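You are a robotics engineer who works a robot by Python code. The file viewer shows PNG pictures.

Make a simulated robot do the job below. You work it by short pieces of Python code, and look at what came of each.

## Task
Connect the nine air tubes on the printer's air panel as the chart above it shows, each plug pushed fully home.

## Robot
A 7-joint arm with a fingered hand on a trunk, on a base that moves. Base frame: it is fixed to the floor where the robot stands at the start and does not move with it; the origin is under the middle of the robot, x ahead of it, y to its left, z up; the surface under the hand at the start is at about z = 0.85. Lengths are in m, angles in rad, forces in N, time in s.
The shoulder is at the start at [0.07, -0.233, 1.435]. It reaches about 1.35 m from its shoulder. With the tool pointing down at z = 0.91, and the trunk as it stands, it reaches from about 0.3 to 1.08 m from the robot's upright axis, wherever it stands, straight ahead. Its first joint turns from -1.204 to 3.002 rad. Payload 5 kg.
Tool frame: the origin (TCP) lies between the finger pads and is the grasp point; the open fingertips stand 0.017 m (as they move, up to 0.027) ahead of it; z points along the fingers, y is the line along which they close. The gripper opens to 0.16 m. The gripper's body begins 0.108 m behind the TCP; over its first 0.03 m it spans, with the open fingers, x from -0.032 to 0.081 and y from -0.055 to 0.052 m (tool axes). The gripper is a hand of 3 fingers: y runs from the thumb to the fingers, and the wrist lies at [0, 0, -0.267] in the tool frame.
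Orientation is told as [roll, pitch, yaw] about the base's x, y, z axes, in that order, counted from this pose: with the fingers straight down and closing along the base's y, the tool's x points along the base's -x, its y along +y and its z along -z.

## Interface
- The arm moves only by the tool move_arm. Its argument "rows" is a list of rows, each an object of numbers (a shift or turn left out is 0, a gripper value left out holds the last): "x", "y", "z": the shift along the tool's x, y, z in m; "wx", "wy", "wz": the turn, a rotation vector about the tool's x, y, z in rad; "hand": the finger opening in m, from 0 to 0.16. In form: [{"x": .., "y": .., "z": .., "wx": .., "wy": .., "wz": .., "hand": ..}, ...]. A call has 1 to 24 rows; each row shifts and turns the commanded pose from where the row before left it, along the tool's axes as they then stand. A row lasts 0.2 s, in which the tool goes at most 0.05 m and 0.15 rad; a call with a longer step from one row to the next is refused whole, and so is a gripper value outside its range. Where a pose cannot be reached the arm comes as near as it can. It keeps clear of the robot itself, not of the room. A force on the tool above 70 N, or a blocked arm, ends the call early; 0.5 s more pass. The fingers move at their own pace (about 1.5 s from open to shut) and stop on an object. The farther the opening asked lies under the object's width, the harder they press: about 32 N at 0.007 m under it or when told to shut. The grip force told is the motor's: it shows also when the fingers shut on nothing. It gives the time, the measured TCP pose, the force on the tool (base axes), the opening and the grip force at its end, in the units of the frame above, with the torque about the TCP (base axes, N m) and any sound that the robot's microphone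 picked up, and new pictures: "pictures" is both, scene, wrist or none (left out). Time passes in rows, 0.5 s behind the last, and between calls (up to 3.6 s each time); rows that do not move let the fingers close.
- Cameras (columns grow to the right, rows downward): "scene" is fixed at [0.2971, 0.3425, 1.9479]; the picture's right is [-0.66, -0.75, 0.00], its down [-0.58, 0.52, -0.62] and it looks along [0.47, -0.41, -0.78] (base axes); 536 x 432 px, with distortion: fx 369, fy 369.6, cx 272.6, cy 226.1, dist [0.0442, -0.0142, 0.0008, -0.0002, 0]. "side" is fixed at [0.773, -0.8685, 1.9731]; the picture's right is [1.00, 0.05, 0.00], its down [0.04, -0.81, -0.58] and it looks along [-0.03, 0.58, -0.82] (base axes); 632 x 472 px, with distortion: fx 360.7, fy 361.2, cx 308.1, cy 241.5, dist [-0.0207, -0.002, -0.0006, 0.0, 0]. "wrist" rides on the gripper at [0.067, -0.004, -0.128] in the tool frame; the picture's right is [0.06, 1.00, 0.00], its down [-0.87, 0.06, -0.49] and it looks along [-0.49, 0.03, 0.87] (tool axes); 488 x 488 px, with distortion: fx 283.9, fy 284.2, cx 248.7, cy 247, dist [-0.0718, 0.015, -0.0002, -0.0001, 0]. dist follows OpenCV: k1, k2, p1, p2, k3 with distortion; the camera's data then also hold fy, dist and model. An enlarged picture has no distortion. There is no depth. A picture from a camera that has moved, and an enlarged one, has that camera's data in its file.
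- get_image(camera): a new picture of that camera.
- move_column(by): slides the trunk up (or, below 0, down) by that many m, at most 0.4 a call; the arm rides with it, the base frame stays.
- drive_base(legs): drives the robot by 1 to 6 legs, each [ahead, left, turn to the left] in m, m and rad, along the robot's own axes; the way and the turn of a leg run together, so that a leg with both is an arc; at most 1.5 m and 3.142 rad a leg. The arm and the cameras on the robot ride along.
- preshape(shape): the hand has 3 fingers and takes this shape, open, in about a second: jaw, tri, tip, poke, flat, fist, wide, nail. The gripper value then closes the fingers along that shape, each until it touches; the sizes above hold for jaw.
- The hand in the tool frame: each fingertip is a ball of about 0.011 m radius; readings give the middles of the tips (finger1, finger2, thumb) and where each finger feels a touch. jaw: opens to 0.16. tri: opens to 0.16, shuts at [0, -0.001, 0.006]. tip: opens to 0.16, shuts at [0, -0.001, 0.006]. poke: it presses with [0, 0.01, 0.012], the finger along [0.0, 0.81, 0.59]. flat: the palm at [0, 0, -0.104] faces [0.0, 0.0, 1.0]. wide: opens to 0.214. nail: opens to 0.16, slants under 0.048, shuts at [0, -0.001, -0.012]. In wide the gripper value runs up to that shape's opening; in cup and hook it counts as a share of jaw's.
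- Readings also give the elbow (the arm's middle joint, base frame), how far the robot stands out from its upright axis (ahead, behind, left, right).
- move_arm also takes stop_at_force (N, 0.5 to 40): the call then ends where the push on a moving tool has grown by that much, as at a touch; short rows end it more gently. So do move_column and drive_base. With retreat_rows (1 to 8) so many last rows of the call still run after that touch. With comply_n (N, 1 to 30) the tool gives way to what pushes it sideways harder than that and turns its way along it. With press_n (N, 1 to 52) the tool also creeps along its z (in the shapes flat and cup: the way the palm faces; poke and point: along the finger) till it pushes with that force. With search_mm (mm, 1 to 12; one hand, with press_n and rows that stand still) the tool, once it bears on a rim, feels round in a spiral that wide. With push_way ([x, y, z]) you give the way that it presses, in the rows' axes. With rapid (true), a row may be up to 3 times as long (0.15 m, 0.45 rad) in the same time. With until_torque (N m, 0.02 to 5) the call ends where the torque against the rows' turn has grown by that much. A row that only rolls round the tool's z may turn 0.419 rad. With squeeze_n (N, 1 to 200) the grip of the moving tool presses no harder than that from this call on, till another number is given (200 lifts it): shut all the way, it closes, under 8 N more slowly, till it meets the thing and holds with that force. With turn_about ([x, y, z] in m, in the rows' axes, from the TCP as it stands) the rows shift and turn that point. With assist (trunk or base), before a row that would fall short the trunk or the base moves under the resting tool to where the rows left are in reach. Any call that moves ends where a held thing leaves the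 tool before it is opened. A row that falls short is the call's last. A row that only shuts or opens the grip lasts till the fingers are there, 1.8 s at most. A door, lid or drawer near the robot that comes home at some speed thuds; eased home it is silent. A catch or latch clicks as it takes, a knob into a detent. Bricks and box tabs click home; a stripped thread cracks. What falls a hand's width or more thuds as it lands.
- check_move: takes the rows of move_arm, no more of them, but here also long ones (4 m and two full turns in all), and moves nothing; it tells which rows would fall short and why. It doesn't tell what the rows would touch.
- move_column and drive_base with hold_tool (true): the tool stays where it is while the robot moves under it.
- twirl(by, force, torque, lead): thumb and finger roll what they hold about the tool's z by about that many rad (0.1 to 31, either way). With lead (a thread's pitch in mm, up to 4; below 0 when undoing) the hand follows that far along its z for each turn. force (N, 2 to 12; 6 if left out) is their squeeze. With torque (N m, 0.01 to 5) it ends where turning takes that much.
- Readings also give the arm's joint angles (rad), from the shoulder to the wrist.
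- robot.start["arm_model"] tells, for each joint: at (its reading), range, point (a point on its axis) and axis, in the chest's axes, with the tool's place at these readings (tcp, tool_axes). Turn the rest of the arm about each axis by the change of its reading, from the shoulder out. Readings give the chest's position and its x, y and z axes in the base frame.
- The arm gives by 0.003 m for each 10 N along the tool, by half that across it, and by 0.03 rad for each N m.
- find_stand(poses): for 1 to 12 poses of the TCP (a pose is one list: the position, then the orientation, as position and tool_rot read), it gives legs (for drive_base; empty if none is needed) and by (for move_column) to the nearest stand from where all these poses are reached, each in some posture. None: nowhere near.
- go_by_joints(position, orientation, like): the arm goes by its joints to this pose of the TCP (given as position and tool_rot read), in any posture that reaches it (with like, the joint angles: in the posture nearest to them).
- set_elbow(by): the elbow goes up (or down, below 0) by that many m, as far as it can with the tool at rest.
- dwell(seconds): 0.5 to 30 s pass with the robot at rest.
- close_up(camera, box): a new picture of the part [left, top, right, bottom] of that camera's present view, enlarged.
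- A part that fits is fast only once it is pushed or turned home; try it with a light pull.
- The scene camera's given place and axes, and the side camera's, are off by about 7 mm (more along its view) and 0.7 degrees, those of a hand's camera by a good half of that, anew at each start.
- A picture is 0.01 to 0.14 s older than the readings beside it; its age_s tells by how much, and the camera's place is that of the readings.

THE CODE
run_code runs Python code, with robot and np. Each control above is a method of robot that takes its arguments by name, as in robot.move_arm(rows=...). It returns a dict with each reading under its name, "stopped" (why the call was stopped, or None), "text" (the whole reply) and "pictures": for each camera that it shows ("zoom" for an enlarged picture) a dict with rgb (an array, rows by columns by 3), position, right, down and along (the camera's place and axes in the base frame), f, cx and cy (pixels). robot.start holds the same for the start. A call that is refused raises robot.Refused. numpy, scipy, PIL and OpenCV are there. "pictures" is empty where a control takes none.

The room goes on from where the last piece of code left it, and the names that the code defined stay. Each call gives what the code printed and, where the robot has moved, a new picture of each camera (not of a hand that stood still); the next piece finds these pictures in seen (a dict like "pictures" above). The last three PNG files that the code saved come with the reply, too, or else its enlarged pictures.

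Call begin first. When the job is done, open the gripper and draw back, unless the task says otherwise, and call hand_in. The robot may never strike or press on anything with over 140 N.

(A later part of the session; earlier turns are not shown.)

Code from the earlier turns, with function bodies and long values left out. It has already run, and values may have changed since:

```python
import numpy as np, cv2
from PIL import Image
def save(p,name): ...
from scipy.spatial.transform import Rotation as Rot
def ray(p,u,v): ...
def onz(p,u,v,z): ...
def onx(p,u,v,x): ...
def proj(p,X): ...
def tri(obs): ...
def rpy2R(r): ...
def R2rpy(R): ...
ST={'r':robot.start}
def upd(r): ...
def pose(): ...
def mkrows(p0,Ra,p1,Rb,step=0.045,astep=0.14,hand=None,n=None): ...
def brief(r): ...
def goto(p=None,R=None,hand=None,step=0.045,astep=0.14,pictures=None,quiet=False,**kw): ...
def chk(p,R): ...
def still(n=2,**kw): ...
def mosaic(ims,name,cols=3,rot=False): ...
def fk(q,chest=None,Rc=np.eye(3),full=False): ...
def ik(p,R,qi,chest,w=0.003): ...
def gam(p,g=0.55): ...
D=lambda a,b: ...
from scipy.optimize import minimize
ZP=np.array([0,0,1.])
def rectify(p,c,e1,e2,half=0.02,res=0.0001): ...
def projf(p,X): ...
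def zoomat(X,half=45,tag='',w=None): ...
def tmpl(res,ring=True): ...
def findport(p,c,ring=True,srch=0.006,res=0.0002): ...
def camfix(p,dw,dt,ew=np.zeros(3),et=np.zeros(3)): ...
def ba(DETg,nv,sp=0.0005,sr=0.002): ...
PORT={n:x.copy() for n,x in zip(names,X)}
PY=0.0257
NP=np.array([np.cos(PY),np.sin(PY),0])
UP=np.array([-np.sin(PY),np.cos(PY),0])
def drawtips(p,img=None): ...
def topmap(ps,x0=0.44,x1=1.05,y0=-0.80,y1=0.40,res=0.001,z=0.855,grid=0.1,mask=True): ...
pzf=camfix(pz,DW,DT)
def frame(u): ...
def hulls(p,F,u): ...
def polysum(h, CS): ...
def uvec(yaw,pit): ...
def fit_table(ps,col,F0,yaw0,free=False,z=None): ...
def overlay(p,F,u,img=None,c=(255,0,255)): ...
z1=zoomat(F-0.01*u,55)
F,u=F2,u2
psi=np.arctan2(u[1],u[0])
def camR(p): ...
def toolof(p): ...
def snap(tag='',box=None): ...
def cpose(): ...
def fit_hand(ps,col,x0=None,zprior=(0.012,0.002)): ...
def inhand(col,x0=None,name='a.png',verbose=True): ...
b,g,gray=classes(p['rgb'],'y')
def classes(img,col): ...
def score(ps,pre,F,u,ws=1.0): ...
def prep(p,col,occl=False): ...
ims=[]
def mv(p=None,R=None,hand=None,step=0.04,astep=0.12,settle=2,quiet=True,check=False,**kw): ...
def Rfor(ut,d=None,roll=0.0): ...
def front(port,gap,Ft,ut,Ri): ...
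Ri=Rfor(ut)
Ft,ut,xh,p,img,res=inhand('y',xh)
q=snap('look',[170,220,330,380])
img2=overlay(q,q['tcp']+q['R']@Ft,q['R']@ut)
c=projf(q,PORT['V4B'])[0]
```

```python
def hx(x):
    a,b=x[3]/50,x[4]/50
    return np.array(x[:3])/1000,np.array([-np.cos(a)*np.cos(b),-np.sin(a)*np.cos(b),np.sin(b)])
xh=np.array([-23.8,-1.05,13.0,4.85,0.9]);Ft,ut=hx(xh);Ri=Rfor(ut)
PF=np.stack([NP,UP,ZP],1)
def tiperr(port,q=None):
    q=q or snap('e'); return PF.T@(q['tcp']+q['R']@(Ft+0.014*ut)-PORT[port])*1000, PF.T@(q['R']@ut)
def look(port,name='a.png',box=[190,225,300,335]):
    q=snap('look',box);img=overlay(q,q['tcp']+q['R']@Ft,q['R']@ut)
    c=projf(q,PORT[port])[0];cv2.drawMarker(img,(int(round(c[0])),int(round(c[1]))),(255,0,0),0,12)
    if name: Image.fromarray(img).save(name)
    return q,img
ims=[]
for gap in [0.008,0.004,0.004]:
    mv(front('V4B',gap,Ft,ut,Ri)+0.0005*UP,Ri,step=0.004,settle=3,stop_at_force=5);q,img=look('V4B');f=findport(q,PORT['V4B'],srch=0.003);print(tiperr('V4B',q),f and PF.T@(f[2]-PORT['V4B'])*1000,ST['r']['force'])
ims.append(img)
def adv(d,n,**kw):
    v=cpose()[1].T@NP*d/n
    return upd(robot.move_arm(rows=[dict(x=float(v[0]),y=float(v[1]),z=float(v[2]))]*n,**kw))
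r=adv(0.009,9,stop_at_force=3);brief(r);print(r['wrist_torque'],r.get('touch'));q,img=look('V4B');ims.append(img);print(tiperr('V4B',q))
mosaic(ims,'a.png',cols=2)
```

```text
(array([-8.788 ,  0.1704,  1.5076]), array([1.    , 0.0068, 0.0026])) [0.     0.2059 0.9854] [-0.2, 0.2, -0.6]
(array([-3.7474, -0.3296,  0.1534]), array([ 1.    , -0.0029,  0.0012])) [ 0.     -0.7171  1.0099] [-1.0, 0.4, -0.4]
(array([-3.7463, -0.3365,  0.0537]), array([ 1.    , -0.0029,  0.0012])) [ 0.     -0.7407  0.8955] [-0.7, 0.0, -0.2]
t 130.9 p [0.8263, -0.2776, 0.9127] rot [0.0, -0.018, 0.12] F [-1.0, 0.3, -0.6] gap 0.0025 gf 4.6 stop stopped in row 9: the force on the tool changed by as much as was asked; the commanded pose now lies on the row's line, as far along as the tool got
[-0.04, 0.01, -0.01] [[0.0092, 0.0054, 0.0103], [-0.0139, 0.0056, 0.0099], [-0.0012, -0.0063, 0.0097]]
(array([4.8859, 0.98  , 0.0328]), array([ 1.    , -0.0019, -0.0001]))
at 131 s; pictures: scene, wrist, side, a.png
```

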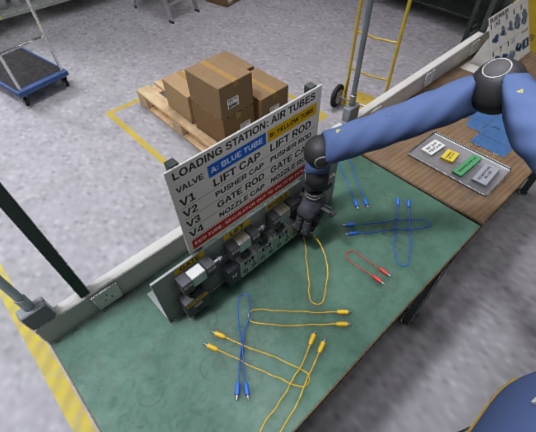

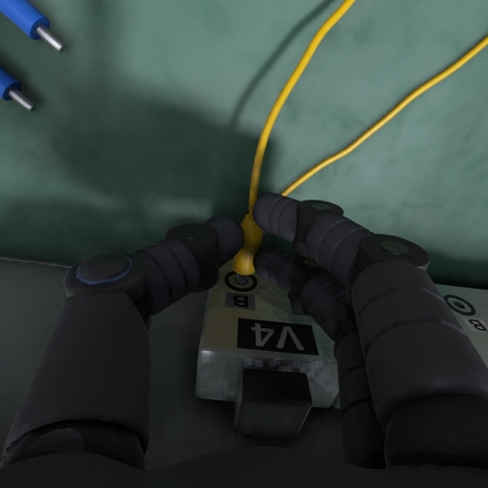

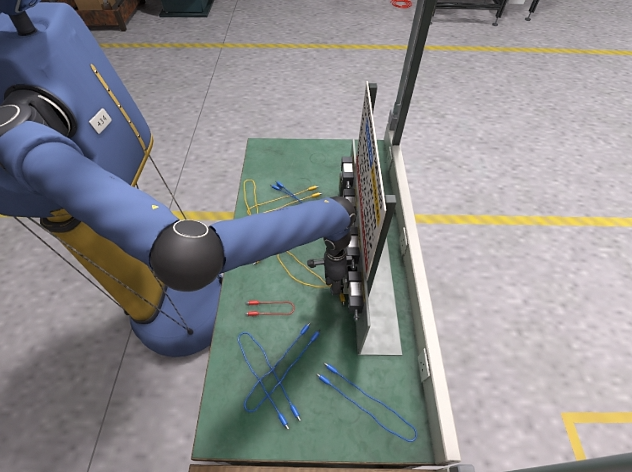

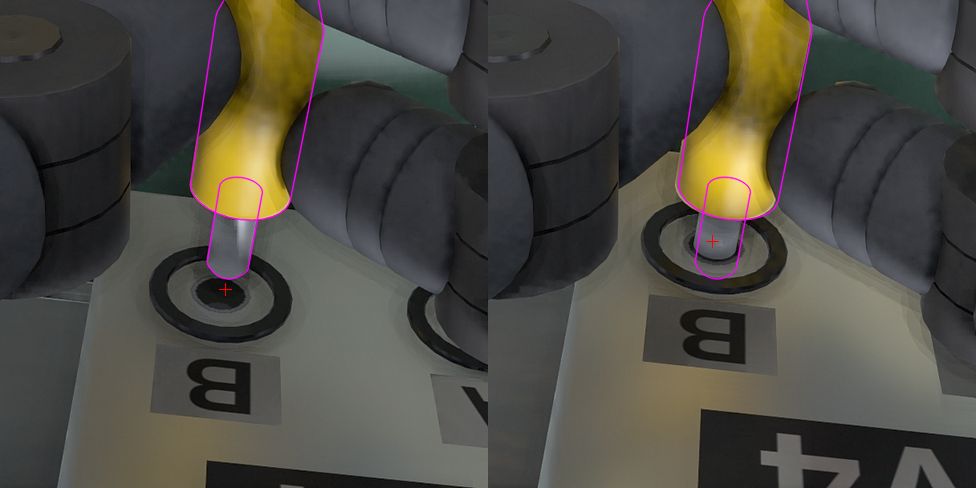

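```python
ims=[]
def stepin(port,d,**kw):
    v=cpose()[1].T@NP*d
    r=upd(robot.move_arm(rows=[dict(x=float(v[0]),y=float(v[1]),z=float(v[2]))]+[{'x':0}]*3,**kw))
    q,img=look(port,None);e=tiperr(port,q)[0]
    extra=[l for l in r['text'].split('\n') if 'sound' in l or 'click' in l or 'heard' in l]
    print('d',e.round(1),'F',r.get('mean force'),'T',r['wrist_torque'],'gf',r['grip_force'],r['stopped'] or '',extra)
    return r,img
for k in range(6):
    r,img=stepin('V4B',0.0015);ims.append(img)
    if abs(r['mean force'][0])>9: break
mosaic(ims,'a.png',cols=3);print(r['text'])
```

```text
d [ 6.3  1.5 -1.8] F [-3.75, -0.21, 0.18] T [0.03, 0.03, 0.04] gf 5.0  []
d [ 6.3  0.8 -0.3] F [-4.2, -0.31, 0.42] T [0.0, 0.02, 0.0] gf 4.8  []
d [9.1 3.  1.3] F [-3.34, -0.93, 0.08] T [0.01, 0.0, -0.01] gf 4.6  []
d [ 9.4  2.2 -1.1] F [-5.12, -0.59, 0.82] T [-0.01, 0.06, -0.01] gf 5.2  []
d [10.3  2.5 -1.2] F [-7.23, -0.88, 1.25] T [-0.01, 0.06, 0.03] gf 4.3  []
d [12.2  1.8  0.6] F [-5.8, -0.78, 2.08] T [-0.01, 0.02, 0.0] gf 5.1  []
clock: 136.7
position: [0.8341, -0.2767, 0.912]
tool_rot: [0.002, -0.013, 0.119]
force: [-5.0, -0.9, 2.4]
mean force: [-5.8, -0.78, 2.08]
wrist_torque: [-0.01, 0.02, 0.0]
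finger_gap: 0.002
grip_force: 5.1
shape: jaw
fingertips: [[0.0162, 0.0114, 0.0052], [-0.0154, 0.0128, 0.006], [0.0002, -0.0137, 0.0055]]
touch: [[0.0113, 0.0047, 0.013], [-0.0136, 0.0034, 0.0105], [-0.0005, -0.0064, 0.0114]]
joint angles: [1.653, 0.618, -2.103, 1.529, -1.08, 0.072, 0.794]
elbow: [0.5462, -0.5287, 1.471]
joints allow a turn about the tool's z of: [2.269, -3.84]
trunk travel left (down, up): [-0.842, 0.098]
robot x, y, heading: [-0.0044, -0.0013, 0.002]
stands out: [0.895, 0.28, 0.28, 0.639]
chest position: [0.0071, -0.0043, 1.4515]
chest axes: [[1.0, 0.0, -0.0045], [0.0, 1.0, 0.0041], [0.0045, -0.0041, 1.0]]
at 137 s; pictures: scene, wrist, side, a.png
```

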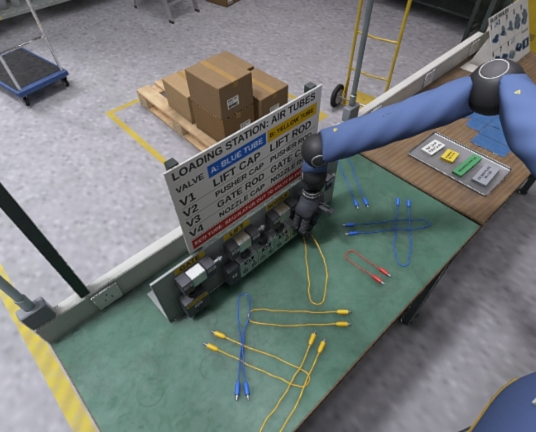

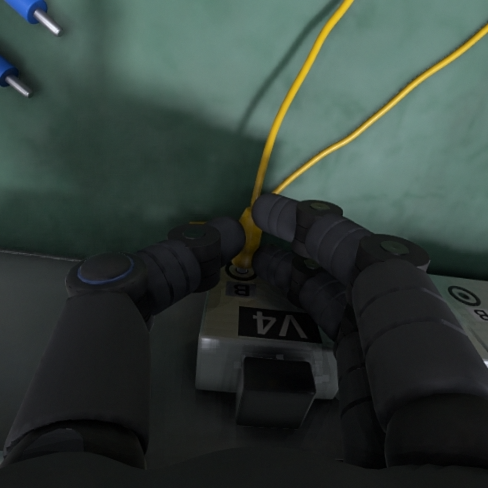

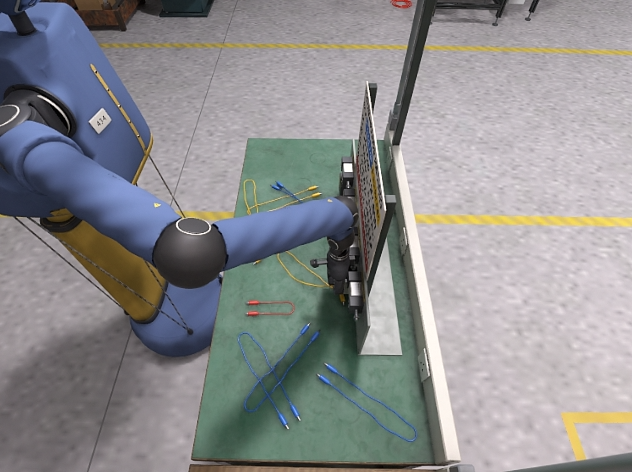

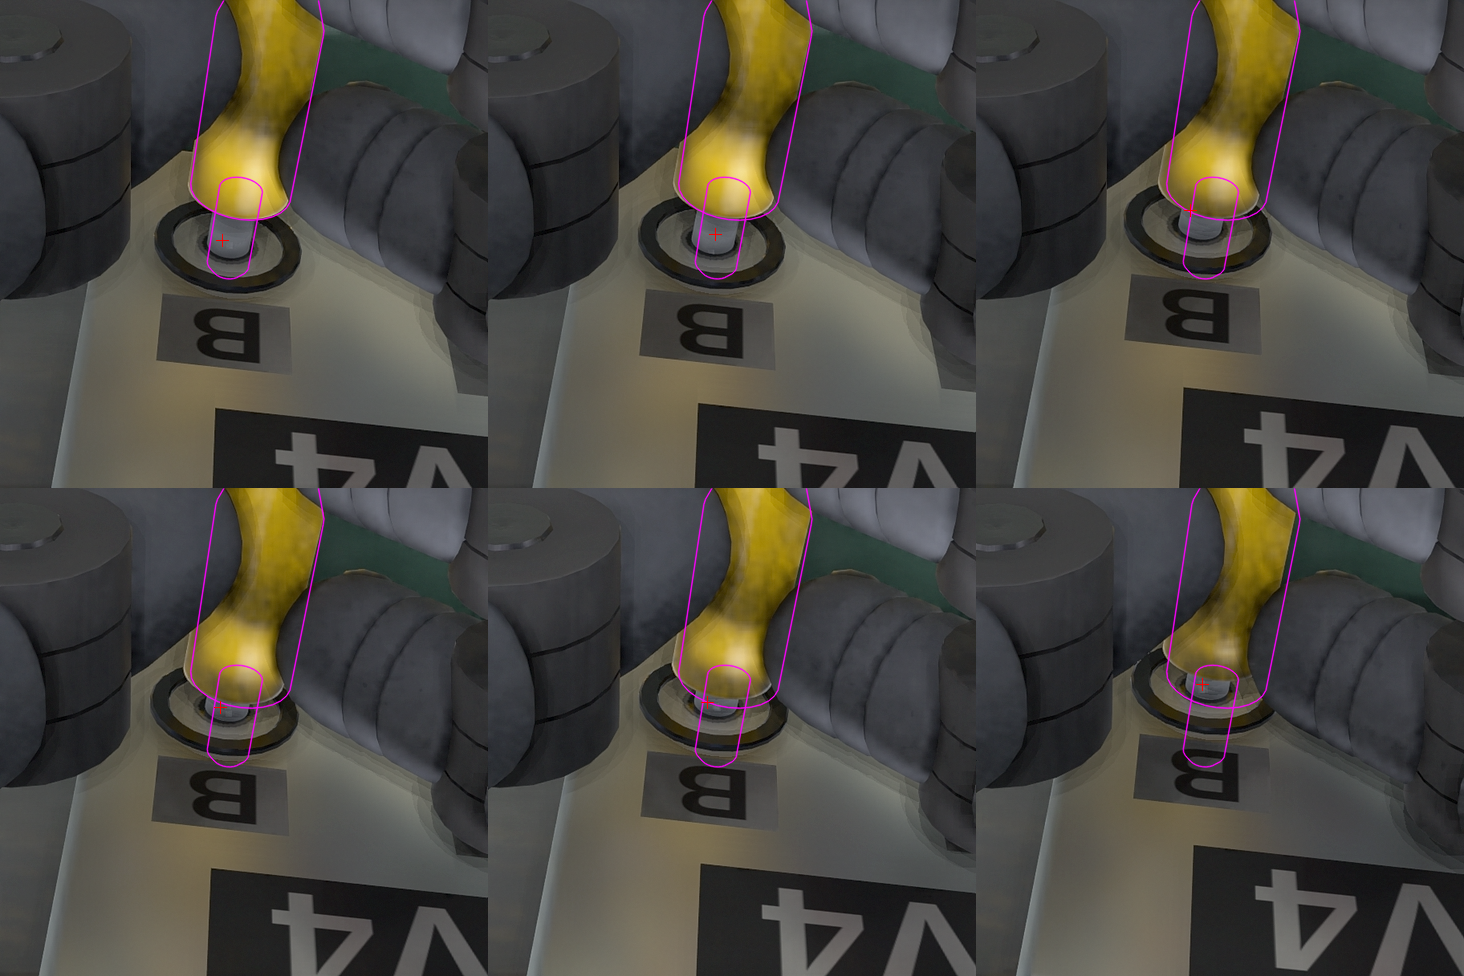

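```python
r=adv(-0.001,1)
r=upd(robot.move_arm(rows=[{'hand':0.024}]+[{'x':0}]*2));brief(r)
q,img=look('V4B',None,[180,180,320,320])
p0,Ra=cpose()
mv(p0-0.008*NP+[0,0,-0.003],rpy2R([0,-0.12,PY+0.1]),step=0.004,astep=0.04,quiet=False)
q2,img2=look('V4B',None,[180,180,320,320])
mosaic([gam(q),gam(q2)],'a.png',cols=2);print(ST['r']['fingertips'],ST['r'].get('touch'))
```

```text
t 139.3 p [0.8344, -0.2768, 0.9123] rot [-0.001, -0.019, 0.121] F [0.4, -0.2, 0.9] gap 0.0237 gf 0.0 stop None
t 140.4 p [0.8267, -0.2754, 0.91] rot [-0.001, -0.117, 0.128] F [-0.2, 0.5, 0.1] gap 0.0237 gf 0.0 stop None
[[0.0147, 0.0235, 0.007], [-0.0148, 0.0223, 0.0056], [0.0002, -0.0239, 0.0052]] None
at 140 s; pictures: scene, wrist, side, a.png
```

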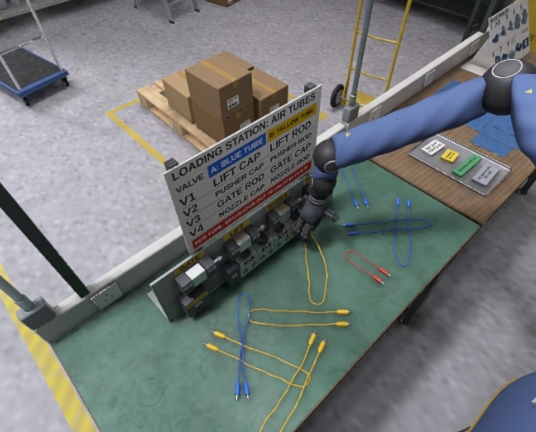

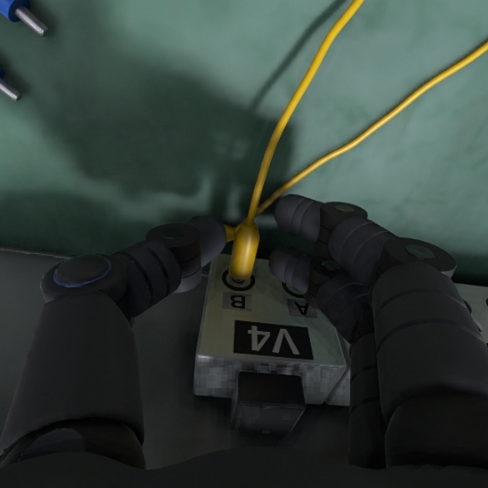

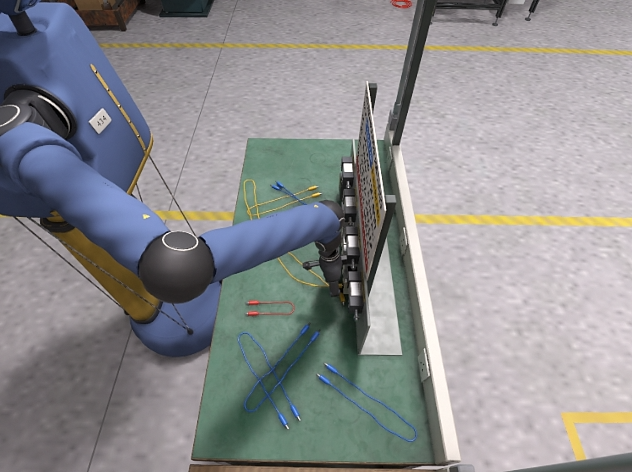

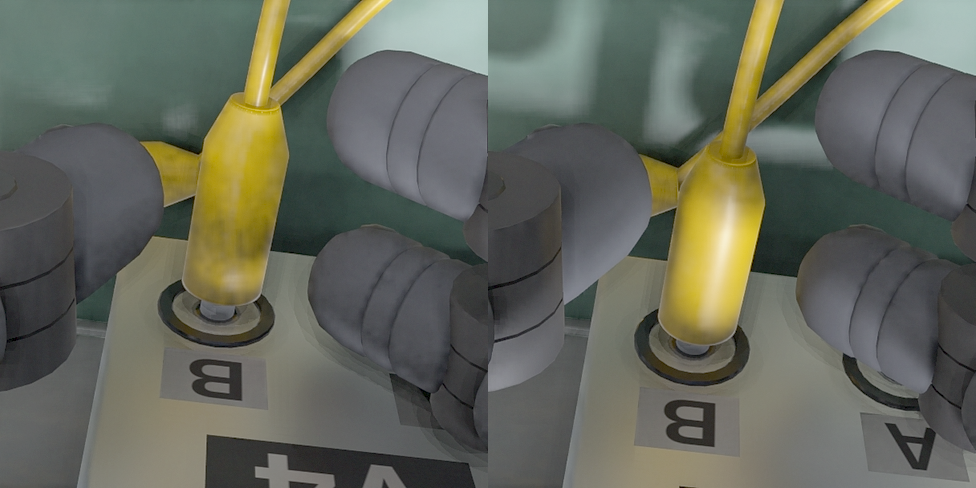

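```python
Rp=rpy2R([0,-0.12,PY+0.1])
tgt=PORT['V4B']-0.031*NP-Rp@np.array([0,0.0,0.0055])
print(tgt,cpose()[0])
mv(tgt,Rp,step=0.004,quiet=False)
r=upd(robot.move_arm(rows=[{'hand':0.0}]+[{'x':0}]*3,squeeze_n=40));print(r['mean force'],r['grip_force'],r['fingertips'],r.get('touch'))
Ft=Rp.T@(PORT['V4B']-0.005*NP-tgt);ut=Rp.T@NP
ims=[look('V4B',None)[1]]
for k in range(5):
    r,img=stepin('V4B',0.0015);ims.append(img)
    if abs(r['mean force'][0])>18: break
mosaic(ims,'a.png',cols=3);print(r['text'])
```

```text
[ 0.8282 -0.2766  0.9052] [ 0.8263 -0.2749  0.9092]
t 141.3 p [0.8283, -0.2773, 0.9045] rot [0.006, -0.123, 0.121] F [-0.5, 0.1, 0.1] gap 0.0237 gf 0.1 stop None
[-0.5, 0.31, 0.29] 22.5 [[0.0151, 0.0084, 0.0059], [-0.0144, 0.0125, 0.0049], [-0.0001, -0.016, 0.0045]] [[0.0078, 0.0039, 0.005], [-0.0146, 0.0057, 0.005], [-0.001, -0.0065, 0.0059]]
d [ 9.5 -0.7 -1.5] F [-2.72, -0.24, 0.06] T [-0.01, 0.04, 0.02] gf 31.7  []
d [10.4  0.4 -1.4] F [-6.91, 0.01, 0.17] T [0.0, 0.04, 0.01] gf 31.8  []
d [10.3 -0.2 -2. ] F [-9.25, 0.12, -0.48] T [-0.02, 0.03, -0.02] gf 32.2  []
d [13.7  0.9 -1.3] F [-9.54, 0.19, -0.13] T [0.0, 0.05, 0.01] gf 32.0  []
d [14.7 -0.1  0.5] F [-9.05, 0.6, -0.16] T [0.03, 0.06, 0.09] gf 32.2  ['heard: snap']
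clock: 147.9
position: [0.8338, -0.2787, 0.9056]
tool_rot: [0.008, -0.116, 0.122]
force: [-9.7, 0.3, -0.9]
mean force: [-9.05, 0.6, -0.16]
wrist_torque: [0.03, 0.06, 0.09]
finger_gap: 0.0061
grip_force: 32.2
shape: jaw
fingertips: [[0.0148, 0.0071, 0.0063], [-0.0144, 0.0125, 0.0049], [0.0006, -0.0159, 0.004]]
touch: [[0.0087, 0.005, 0.0056], [-0.0132, 0.0064, 0.0053], [-0.0013, -0.0063, 0.0053]]
joint angles: [1.637, 0.672, -2.091, 1.609, -1.005, -0.052, 0.806]
elbow: [0.5293, -0.5539, 1.4621]
joints allow a turn about the tool's z of: [2.269, -4.014]
trunk travel left (down, up): [-0.842, 0.098]
robot x, y, heading: [-0.0044, -0.0013, 0.002]
stands out: [0.866, 0.28, 0.28, 0.664]
chest position: [0.0061, -0.0053, 1.4516]
chest axes: [[1.0, 0.0, -0.0043], [0.0, 1.0, 0.0041], [0.0043, -0.0041, 1.0]]
heard: snap
at 148 s; pictures: scene, wrist, side, a.png
```

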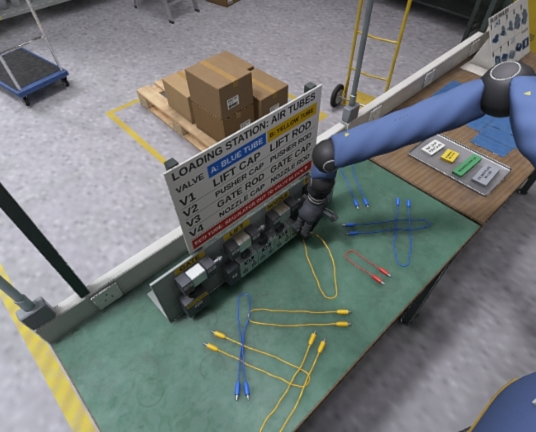

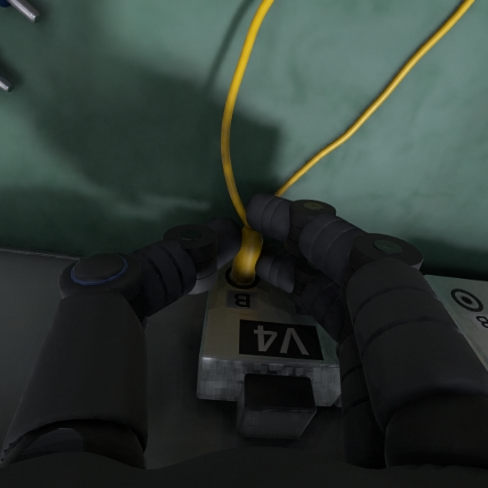

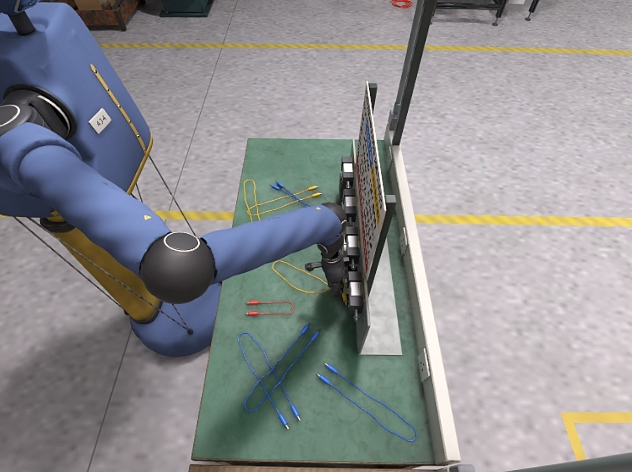

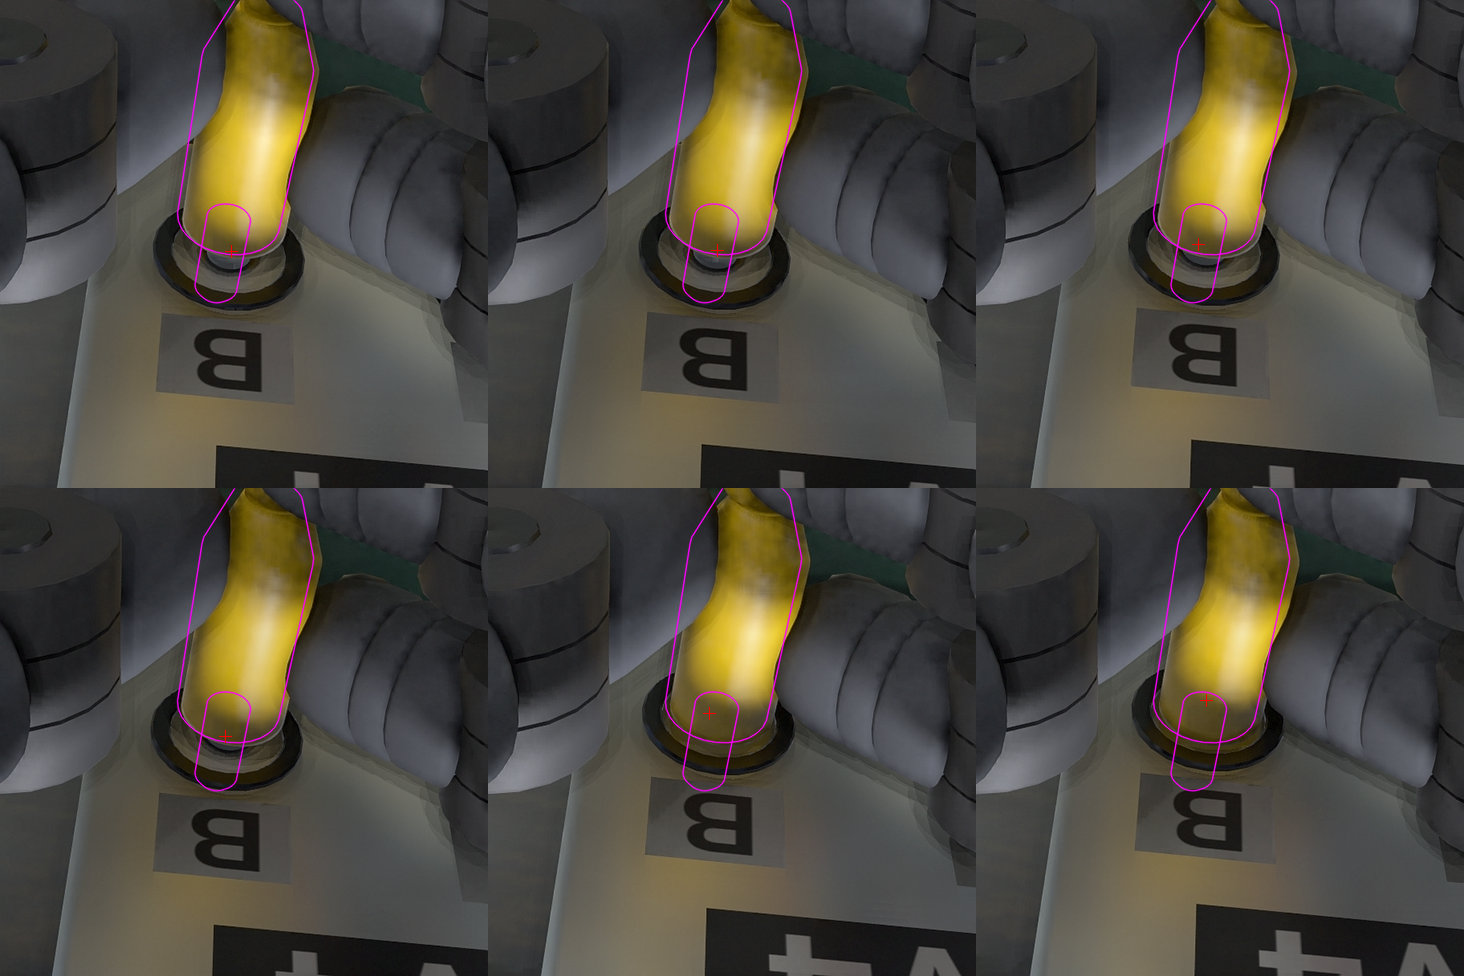

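```python
ims=[]
for d in [0.0015,0.0015,-0.003,-0.0015,-0.001]:
    r,img=stepin('V4B',d);ims.append(img)
    if r['mean force'][0]>4: break
r=upd(robot.move_arm(rows=[{'hand':0.022}]+[{'x':0}]*2));brief(r)
q,img=look('V4B',None);ims.append(gam(q))
mosaic(ims,'a.png',cols=3)
```

```text
d [16.1 -0.3 -2.2] F [-9.44, 0.11, 0.3] T [0.01, 0.02, 0.06] gf 32.3  []
d [16.5  0.2 -1.7] F [-12.37, -0.17, 0.34] T [0.01, 0.05, 0.06] gf 32.0  []
d [15.5 -0.6  0. ] F [-7.8, 0.58, 0.56] T [-0.02, 0.0, 0.05] gf 32.3  []
d [15.3 -0.7  0.2] F [-3.04, 1.1, 0.37] T [-0.02, 0.0, 0.07] gf 32.2  []
d [15.3  0.3 -0.6] F [-2.03, 1.26, -1.32] T [0.03, 0.05, 0.08] gf 32.3  []
t 153.8 p [0.8344, -0.2778, 0.9045] rot [0.007, -0.124, 0.12] F [-0.2, 0.3, -0.6] gap 0.0233 gf 0.0 stop None
at 154 s; pictures: scene, wrist, side, a.png
```

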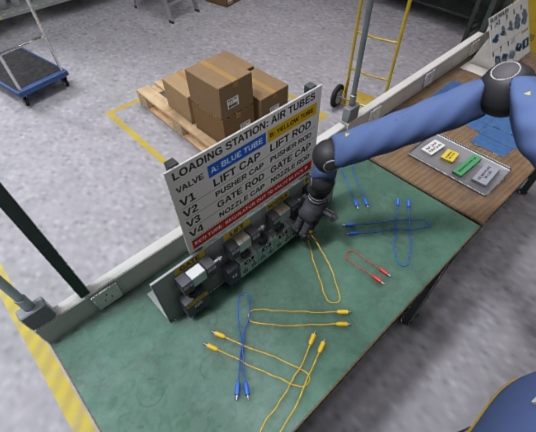

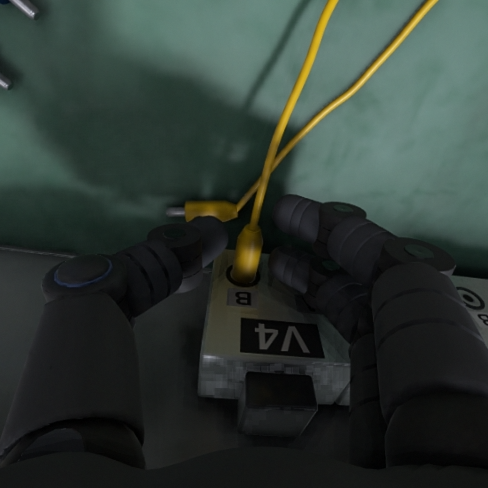

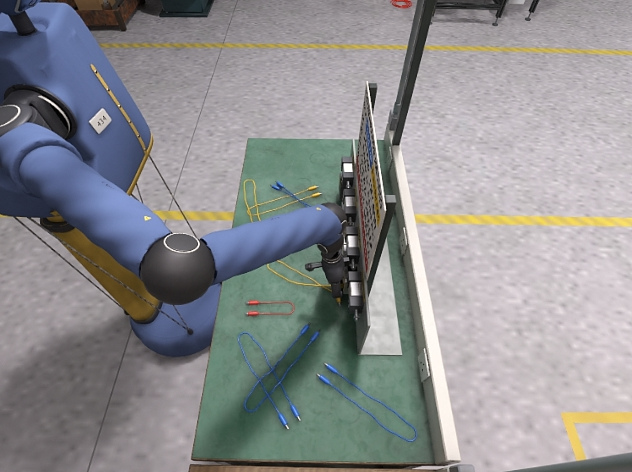

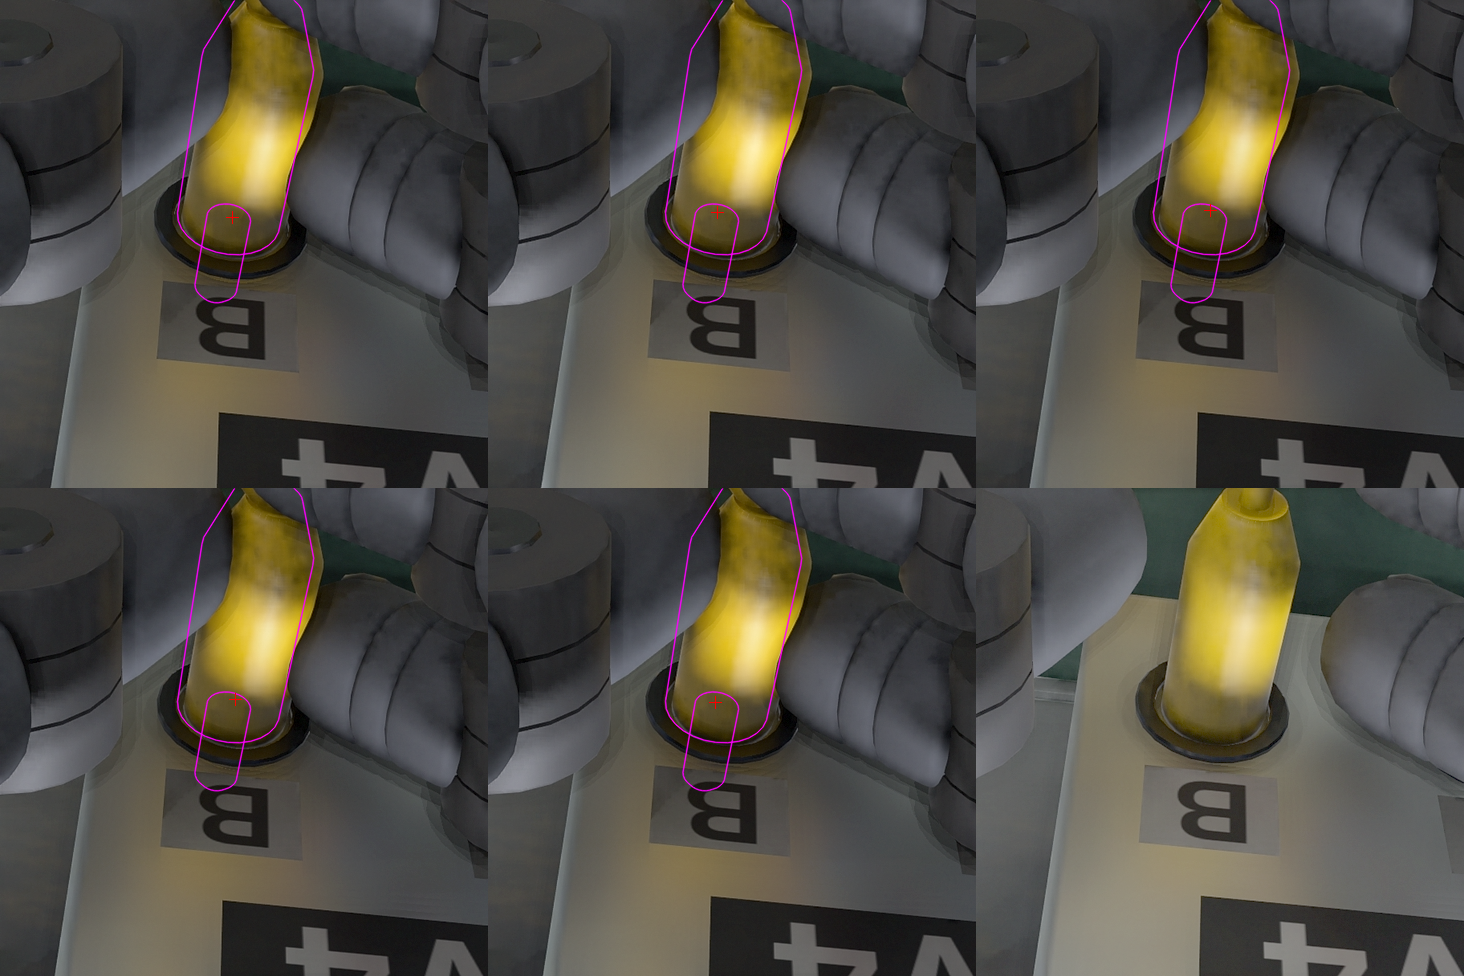

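```python
p0,Ra=cpose()
mv(p0+[-0.004,0,0.025],step=0.01,settle=0);mv(p0+[-0.06,0,0.06],settle=0)
mv([0.70,-0.25,1.0],rpy2R([0,-0.1,0]),hand=0.16,settle=4)
m1=snap('map');zz=zoomat(PORT['V4B']-0.02*NP,45)
mv([0.65,-0.1,1.05],rpy2R([0,0.1,0]));m2=snap('map')
Image.fromarray(topmap([m1,m2],y0=-0.55,y1=0.3,x1=0.95)).save('a.png');save(zz,'b.png')
```

```text
at 159 s; pictures: scene, wrist, side, a.png, b.png
```

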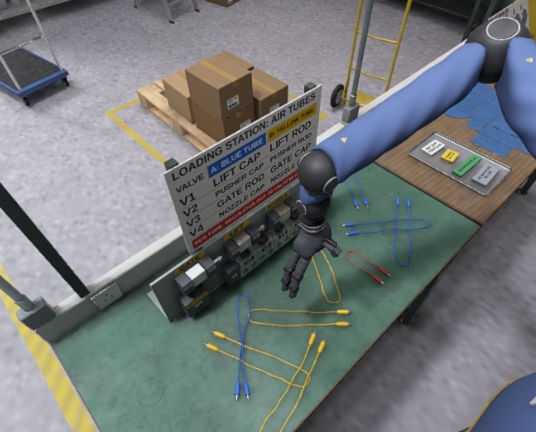

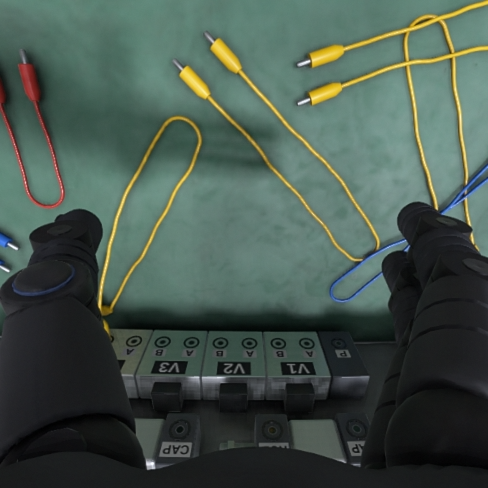

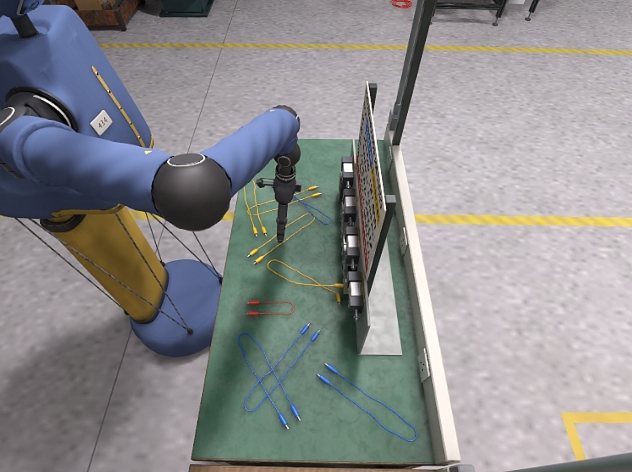

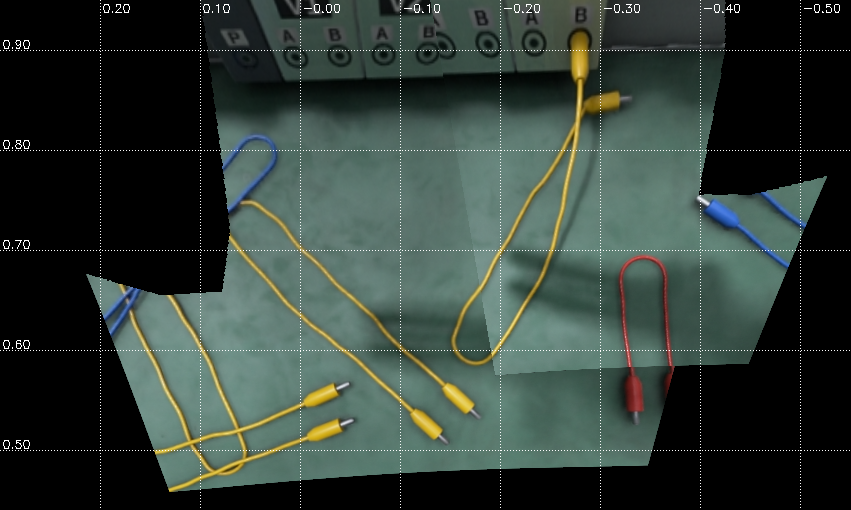

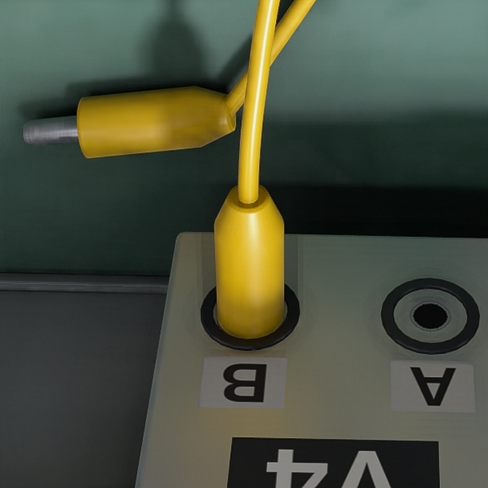

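```python
def tubepts(p,col,z=0.852):
    b,g,gray=classes(p['rgb'],col); vv,uu=np.nonzero(b>0.5)
    if 'dist' in p:
        K=np.array([[p['f'],0,p['cx']],[0,p['fy'],p['cy']],[0,0,1.]])
        xy=cv2.undistortPoints(np.stack([uu,vv],1).astype(float)[:,None,:],K,np.array(p['dist'],float))[:,0,:]
    else: xy=np.stack([(uu-p['cx'])/p['f'],(vv-p['cy'])/p['f']],1)
    d=xy[:,:1]*p['right']+xy[:,1:]*p['down']+p['along'];o=p['position']
    return o+d*((z-o[2])/d[:,2:3])
def tubeat(p,col,xy,rad=0.015):
    P=tubepts(p,col);c=np.array(xy,float)
    c=P[np.argmin(np.linalg.norm(P[:,:2]-c,axis=1)),:2]
    Q=P[np.linalg.norm(P[:,:2]-c,axis=1)<rad,:2];m=Q.mean(0);d=np.linalg.svd(Q-m)[2][0]
    return m,np.arctan2(d[1],d[0])
c,a=tubeat(m1,'y',[0.74,-0.225]);a=(a+np.pi/2)%np.pi-np.pi/2;print(c,a)
Rg=rpy2R([0,0,a])
mv([c[0],c[1],0.92],Rg,hand=0.018,settle=4)
w=snap('w');c,a2=tubeat(w,'y',c);print(c,a2)
def down(xy,Rg,hand=None,f=3):
    mv([xy[0],xy[1],0.879],Rg,hand=hand,step=0.02,settle=1)
    r=upd(robot.move_arm(rows=[{'z':0.002}]*9,stop_at_force=3))
    r=upd(robot.move_arm(rows=[{'x':0}]*3,press_n=f));p=cpose()[0];print('down',p,r['force'],r.get('touch'));return p
down(c,Rg)
r=upd(robot.move_arm(rows=[{'hand':0.0}]+[{'x':0}]*2,squeeze_n=10));brief(r)
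r=upd(robot.move_arm(rows=[{'z':-0.004}]*3+[{'x':0}]*2));brief(r);print(r.get('touch'))
```

```text
[ 0.7412 -0.2229] -0.49594303389581174
[ 0.7409 -0.2219] -0.48525409076749626
down [ 0.7441 -0.2199  0.8688] [0.9, -1.1, 3.5] [[0.0161, 0.017, 0.0187], [-0.0151, 0.0177, 0.0194], [0.001, -0.0236, 0.0197]]
t 166.5 p [0.7442, -0.2202, 0.8682] rot [0.001, 0.001, -0.497] F [-0.7, -0.5, 1.7] gap 0.0 gf 10.1 stop None
t 168.0 p [0.7447, -0.2221, 0.88] rot [0.001, 0.001, -0.497] F [0.1, -0.1, 0.1] gap 0.0 gf 9.8 stop None
None
at 168 s; pictures: scene, wrist, side
```

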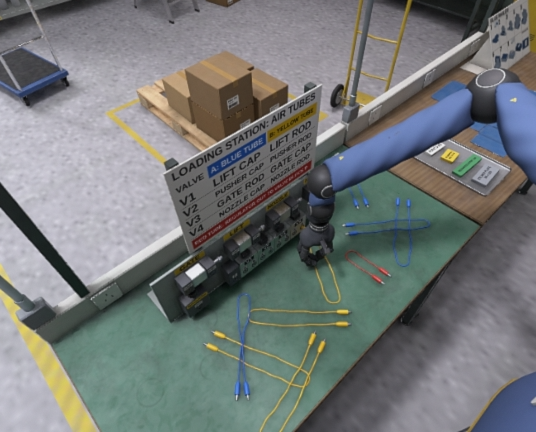

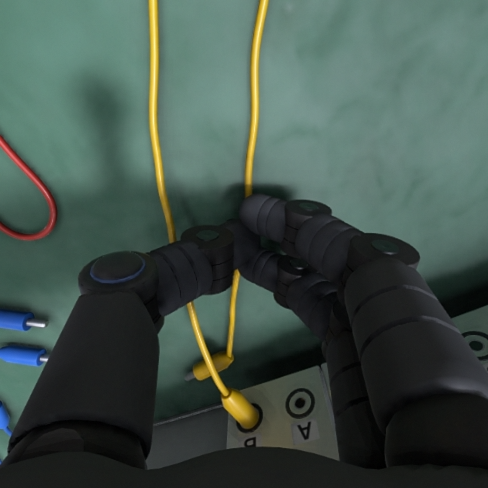

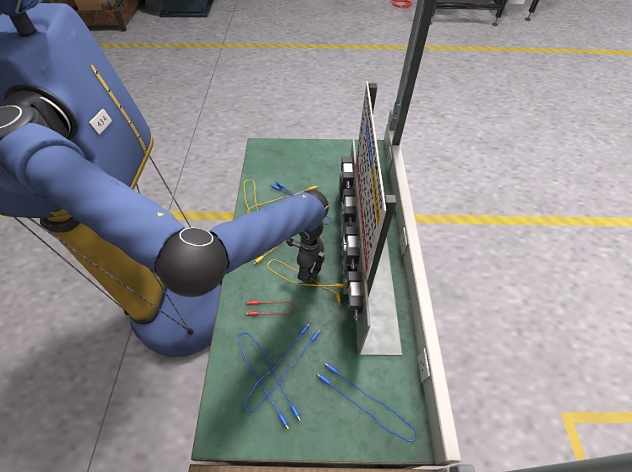

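```python
mv([c[0],c[1],0.95],Rg,settle=0)
r=upd(robot.preshape(shape='nail'));r=upd(robot.move_arm(rows=[{'hand':0.016}]+[{'x':0}]*2));print(r['fingertips'])
mv([c[0],c[1],0.875],Rg,step=0.02,settle=1)
r=upd(robot.move_arm(rows=[{'z':0.002}]*16,stop_at_force=3));brief(r)
r=upd(robot.move_arm(rows=[{'x':0}]*3,press_n=3));brief(r);print(r.get('touch'),r['fingertips'])
a1=snap('n',[170,170,330,330])
r=upd(robot.move_arm(rows=[{'hand':0.0}]+[{'x':0}]*2,squeeze_n=5,press_n=3));brief(r);print(r.get('touch'),r['fingertips'])
a2=snap('n',[170,170,330,330])
r=upd(robot.move_arm(rows=[{'z':-0.004}]*4+[{'x':0}]*2));brief(r);print(r.get('touch'))
a3=snap('n',[170,170,330,330]);mosaic([gam(a1),gam(a2),gam(a3)],'a.png')
```

```text
[[0.0149, 0.0181, -0.0117], [-0.014, 0.0178, -0.0125], [-0.0002, -0.0197, -0.0135]]
t 177.9 p [0.7385, -0.2227, 0.8497] rot [0.001, 0.001, -0.497] F [-0.2, -0.2, 0.4] gap 0.016 gf 0.0 stop stopped in row 15: the force on the tool changed by as much as was asked; the commanded pose now lies on the row's line, as far along as the tool got
t 178.8 p [0.7385, -0.2227, 0.8492] rot [0.001, 0.001, -0.497] F [0.5, 0.5, 3.1] gap 0.0168 gf 0.0 stop None
[None, [-0.0153, 0.0191, -0.0019], [0.0008, -0.0203, -0.0017]] [[0.0145, 0.0188, -0.0117], [-0.0149, 0.0191, -0.0125], [-0.0002, -0.0197, -0.0135]]
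t 179.8 p [0.7387, -0.2226, 0.8498] rot [0.001, 0.001, -0.497] F [0.2, -0.2, 5.5] gap 0.0001 gf 0.7 stop None
[[0.0143, 0.0069, -0.0019], [-0.0148, 0.0068, -0.0003], [-0.0005, -0.0102, -0.0002]] [[0.0147, 0.0071, -0.0108], [-0.0148, 0.0072, -0.0109], [-0.0001, -0.0097, -0.0134]]
t 181.6 p [0.7389, -0.2223, 0.8641] rot [0.001, 0.001, -0.497] F [-0.3, -0.3, -0.8] gap 0.0001 gf 5.3 stop None
None
at 182 s; pictures: scene, wrist, side, a.png
```

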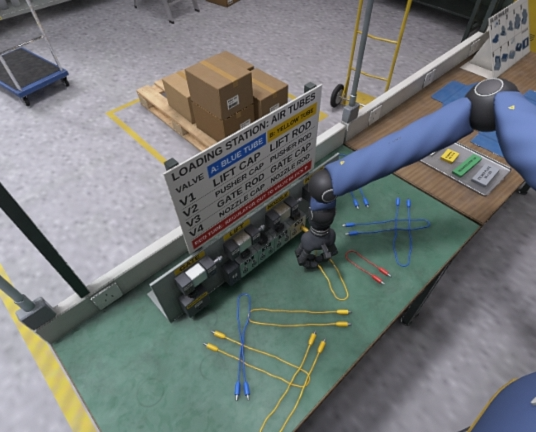

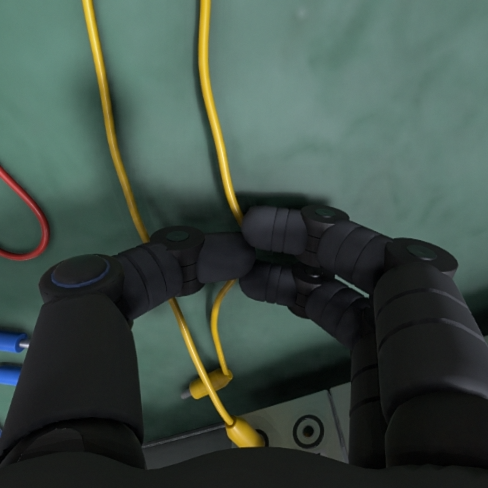

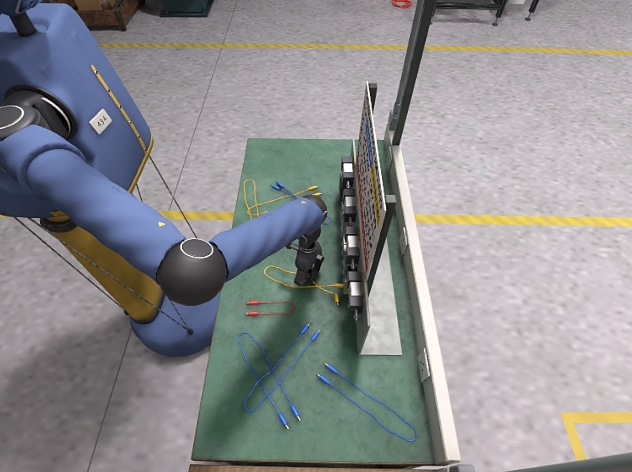

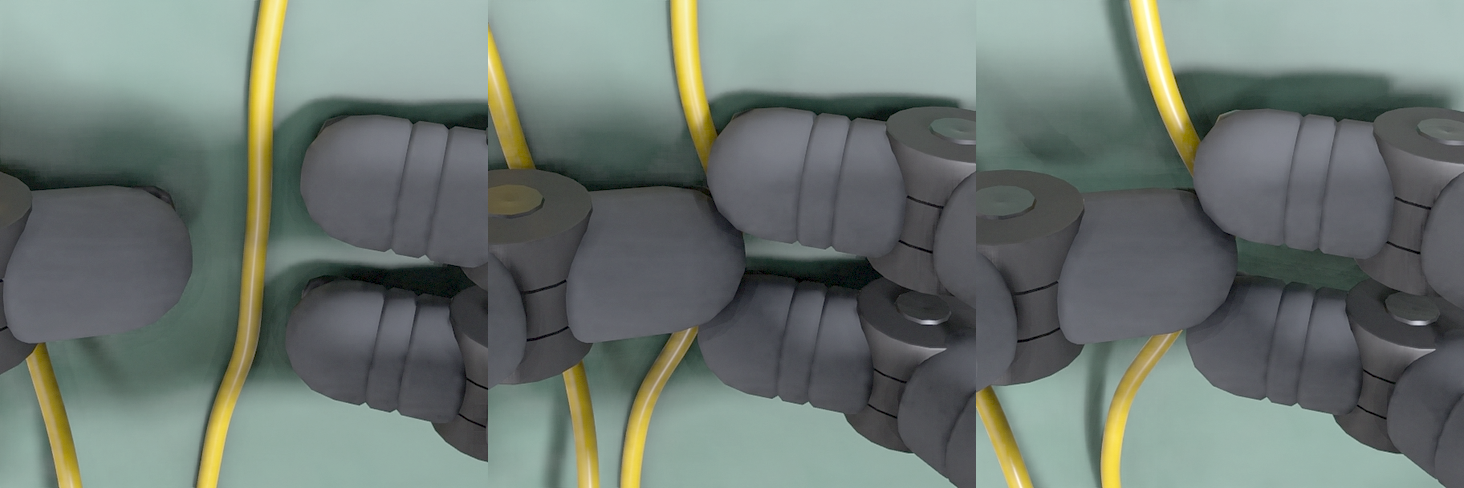

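```python
mv([0.68,-0.19,0.872],step=0.015,settle=0);mv([0.60,-0.19,0.872],rpy2R([0,0,-0.7]),step=0.015,settle=3,quiet=False)
```

```text
t 185.4 p [0.5986, -0.1897, 0.872] rot [0.004, -0.005, -0.695] F [0.0, -0.4, 0.5] gap 0.0001 gf 4.8 stop None
at 185 s; pictures: scene, wrist, side
```

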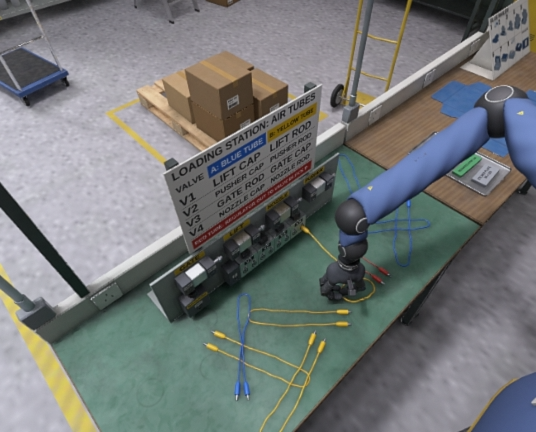

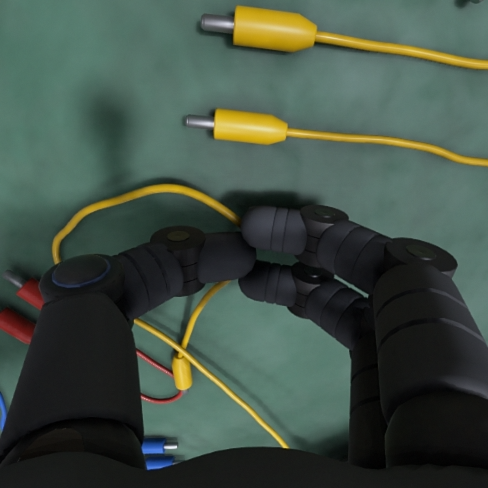

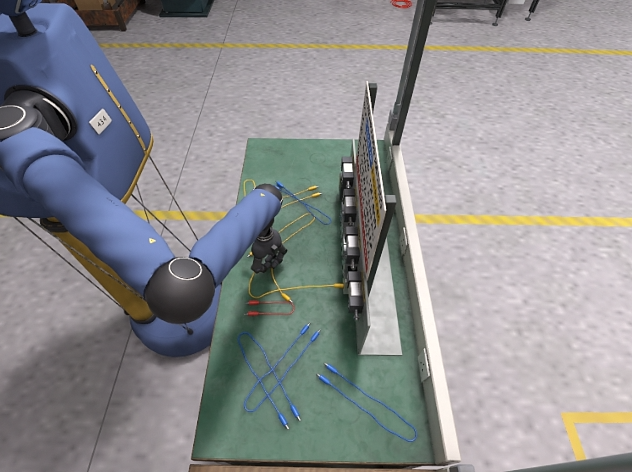

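```python
mv([0.63,-0.125,0.872],rpy2R([0,0,-1.1]),step=0.015,settle=1)
mv([0.63,-0.125,0.856],step=0.008,settle=1)
def sz(box=[225,215,365,335]): return robot.close_up(camera='side',box=box)['pictures']['zoom']
s0=sz()
r=upd(robot.move_arm(rows=[{'hand':0.02}]+[{'x':0}]*1))
mv([0.63,-0.125,0.95],step=0.02,settle=0)
mv([0.62,-0.0,1.05],rpy2R([0,0,0]),settle=0)
s1=sz();upd(robot.dwell(seconds=15));s2=sz();upd(robot.dwell(seconds=30));s3=sz()
mosaic([s0,s1,s2,s3],'a.png',cols=2)
```

```text
at 239 s; pictures: scene, wrist, side, a.png
```

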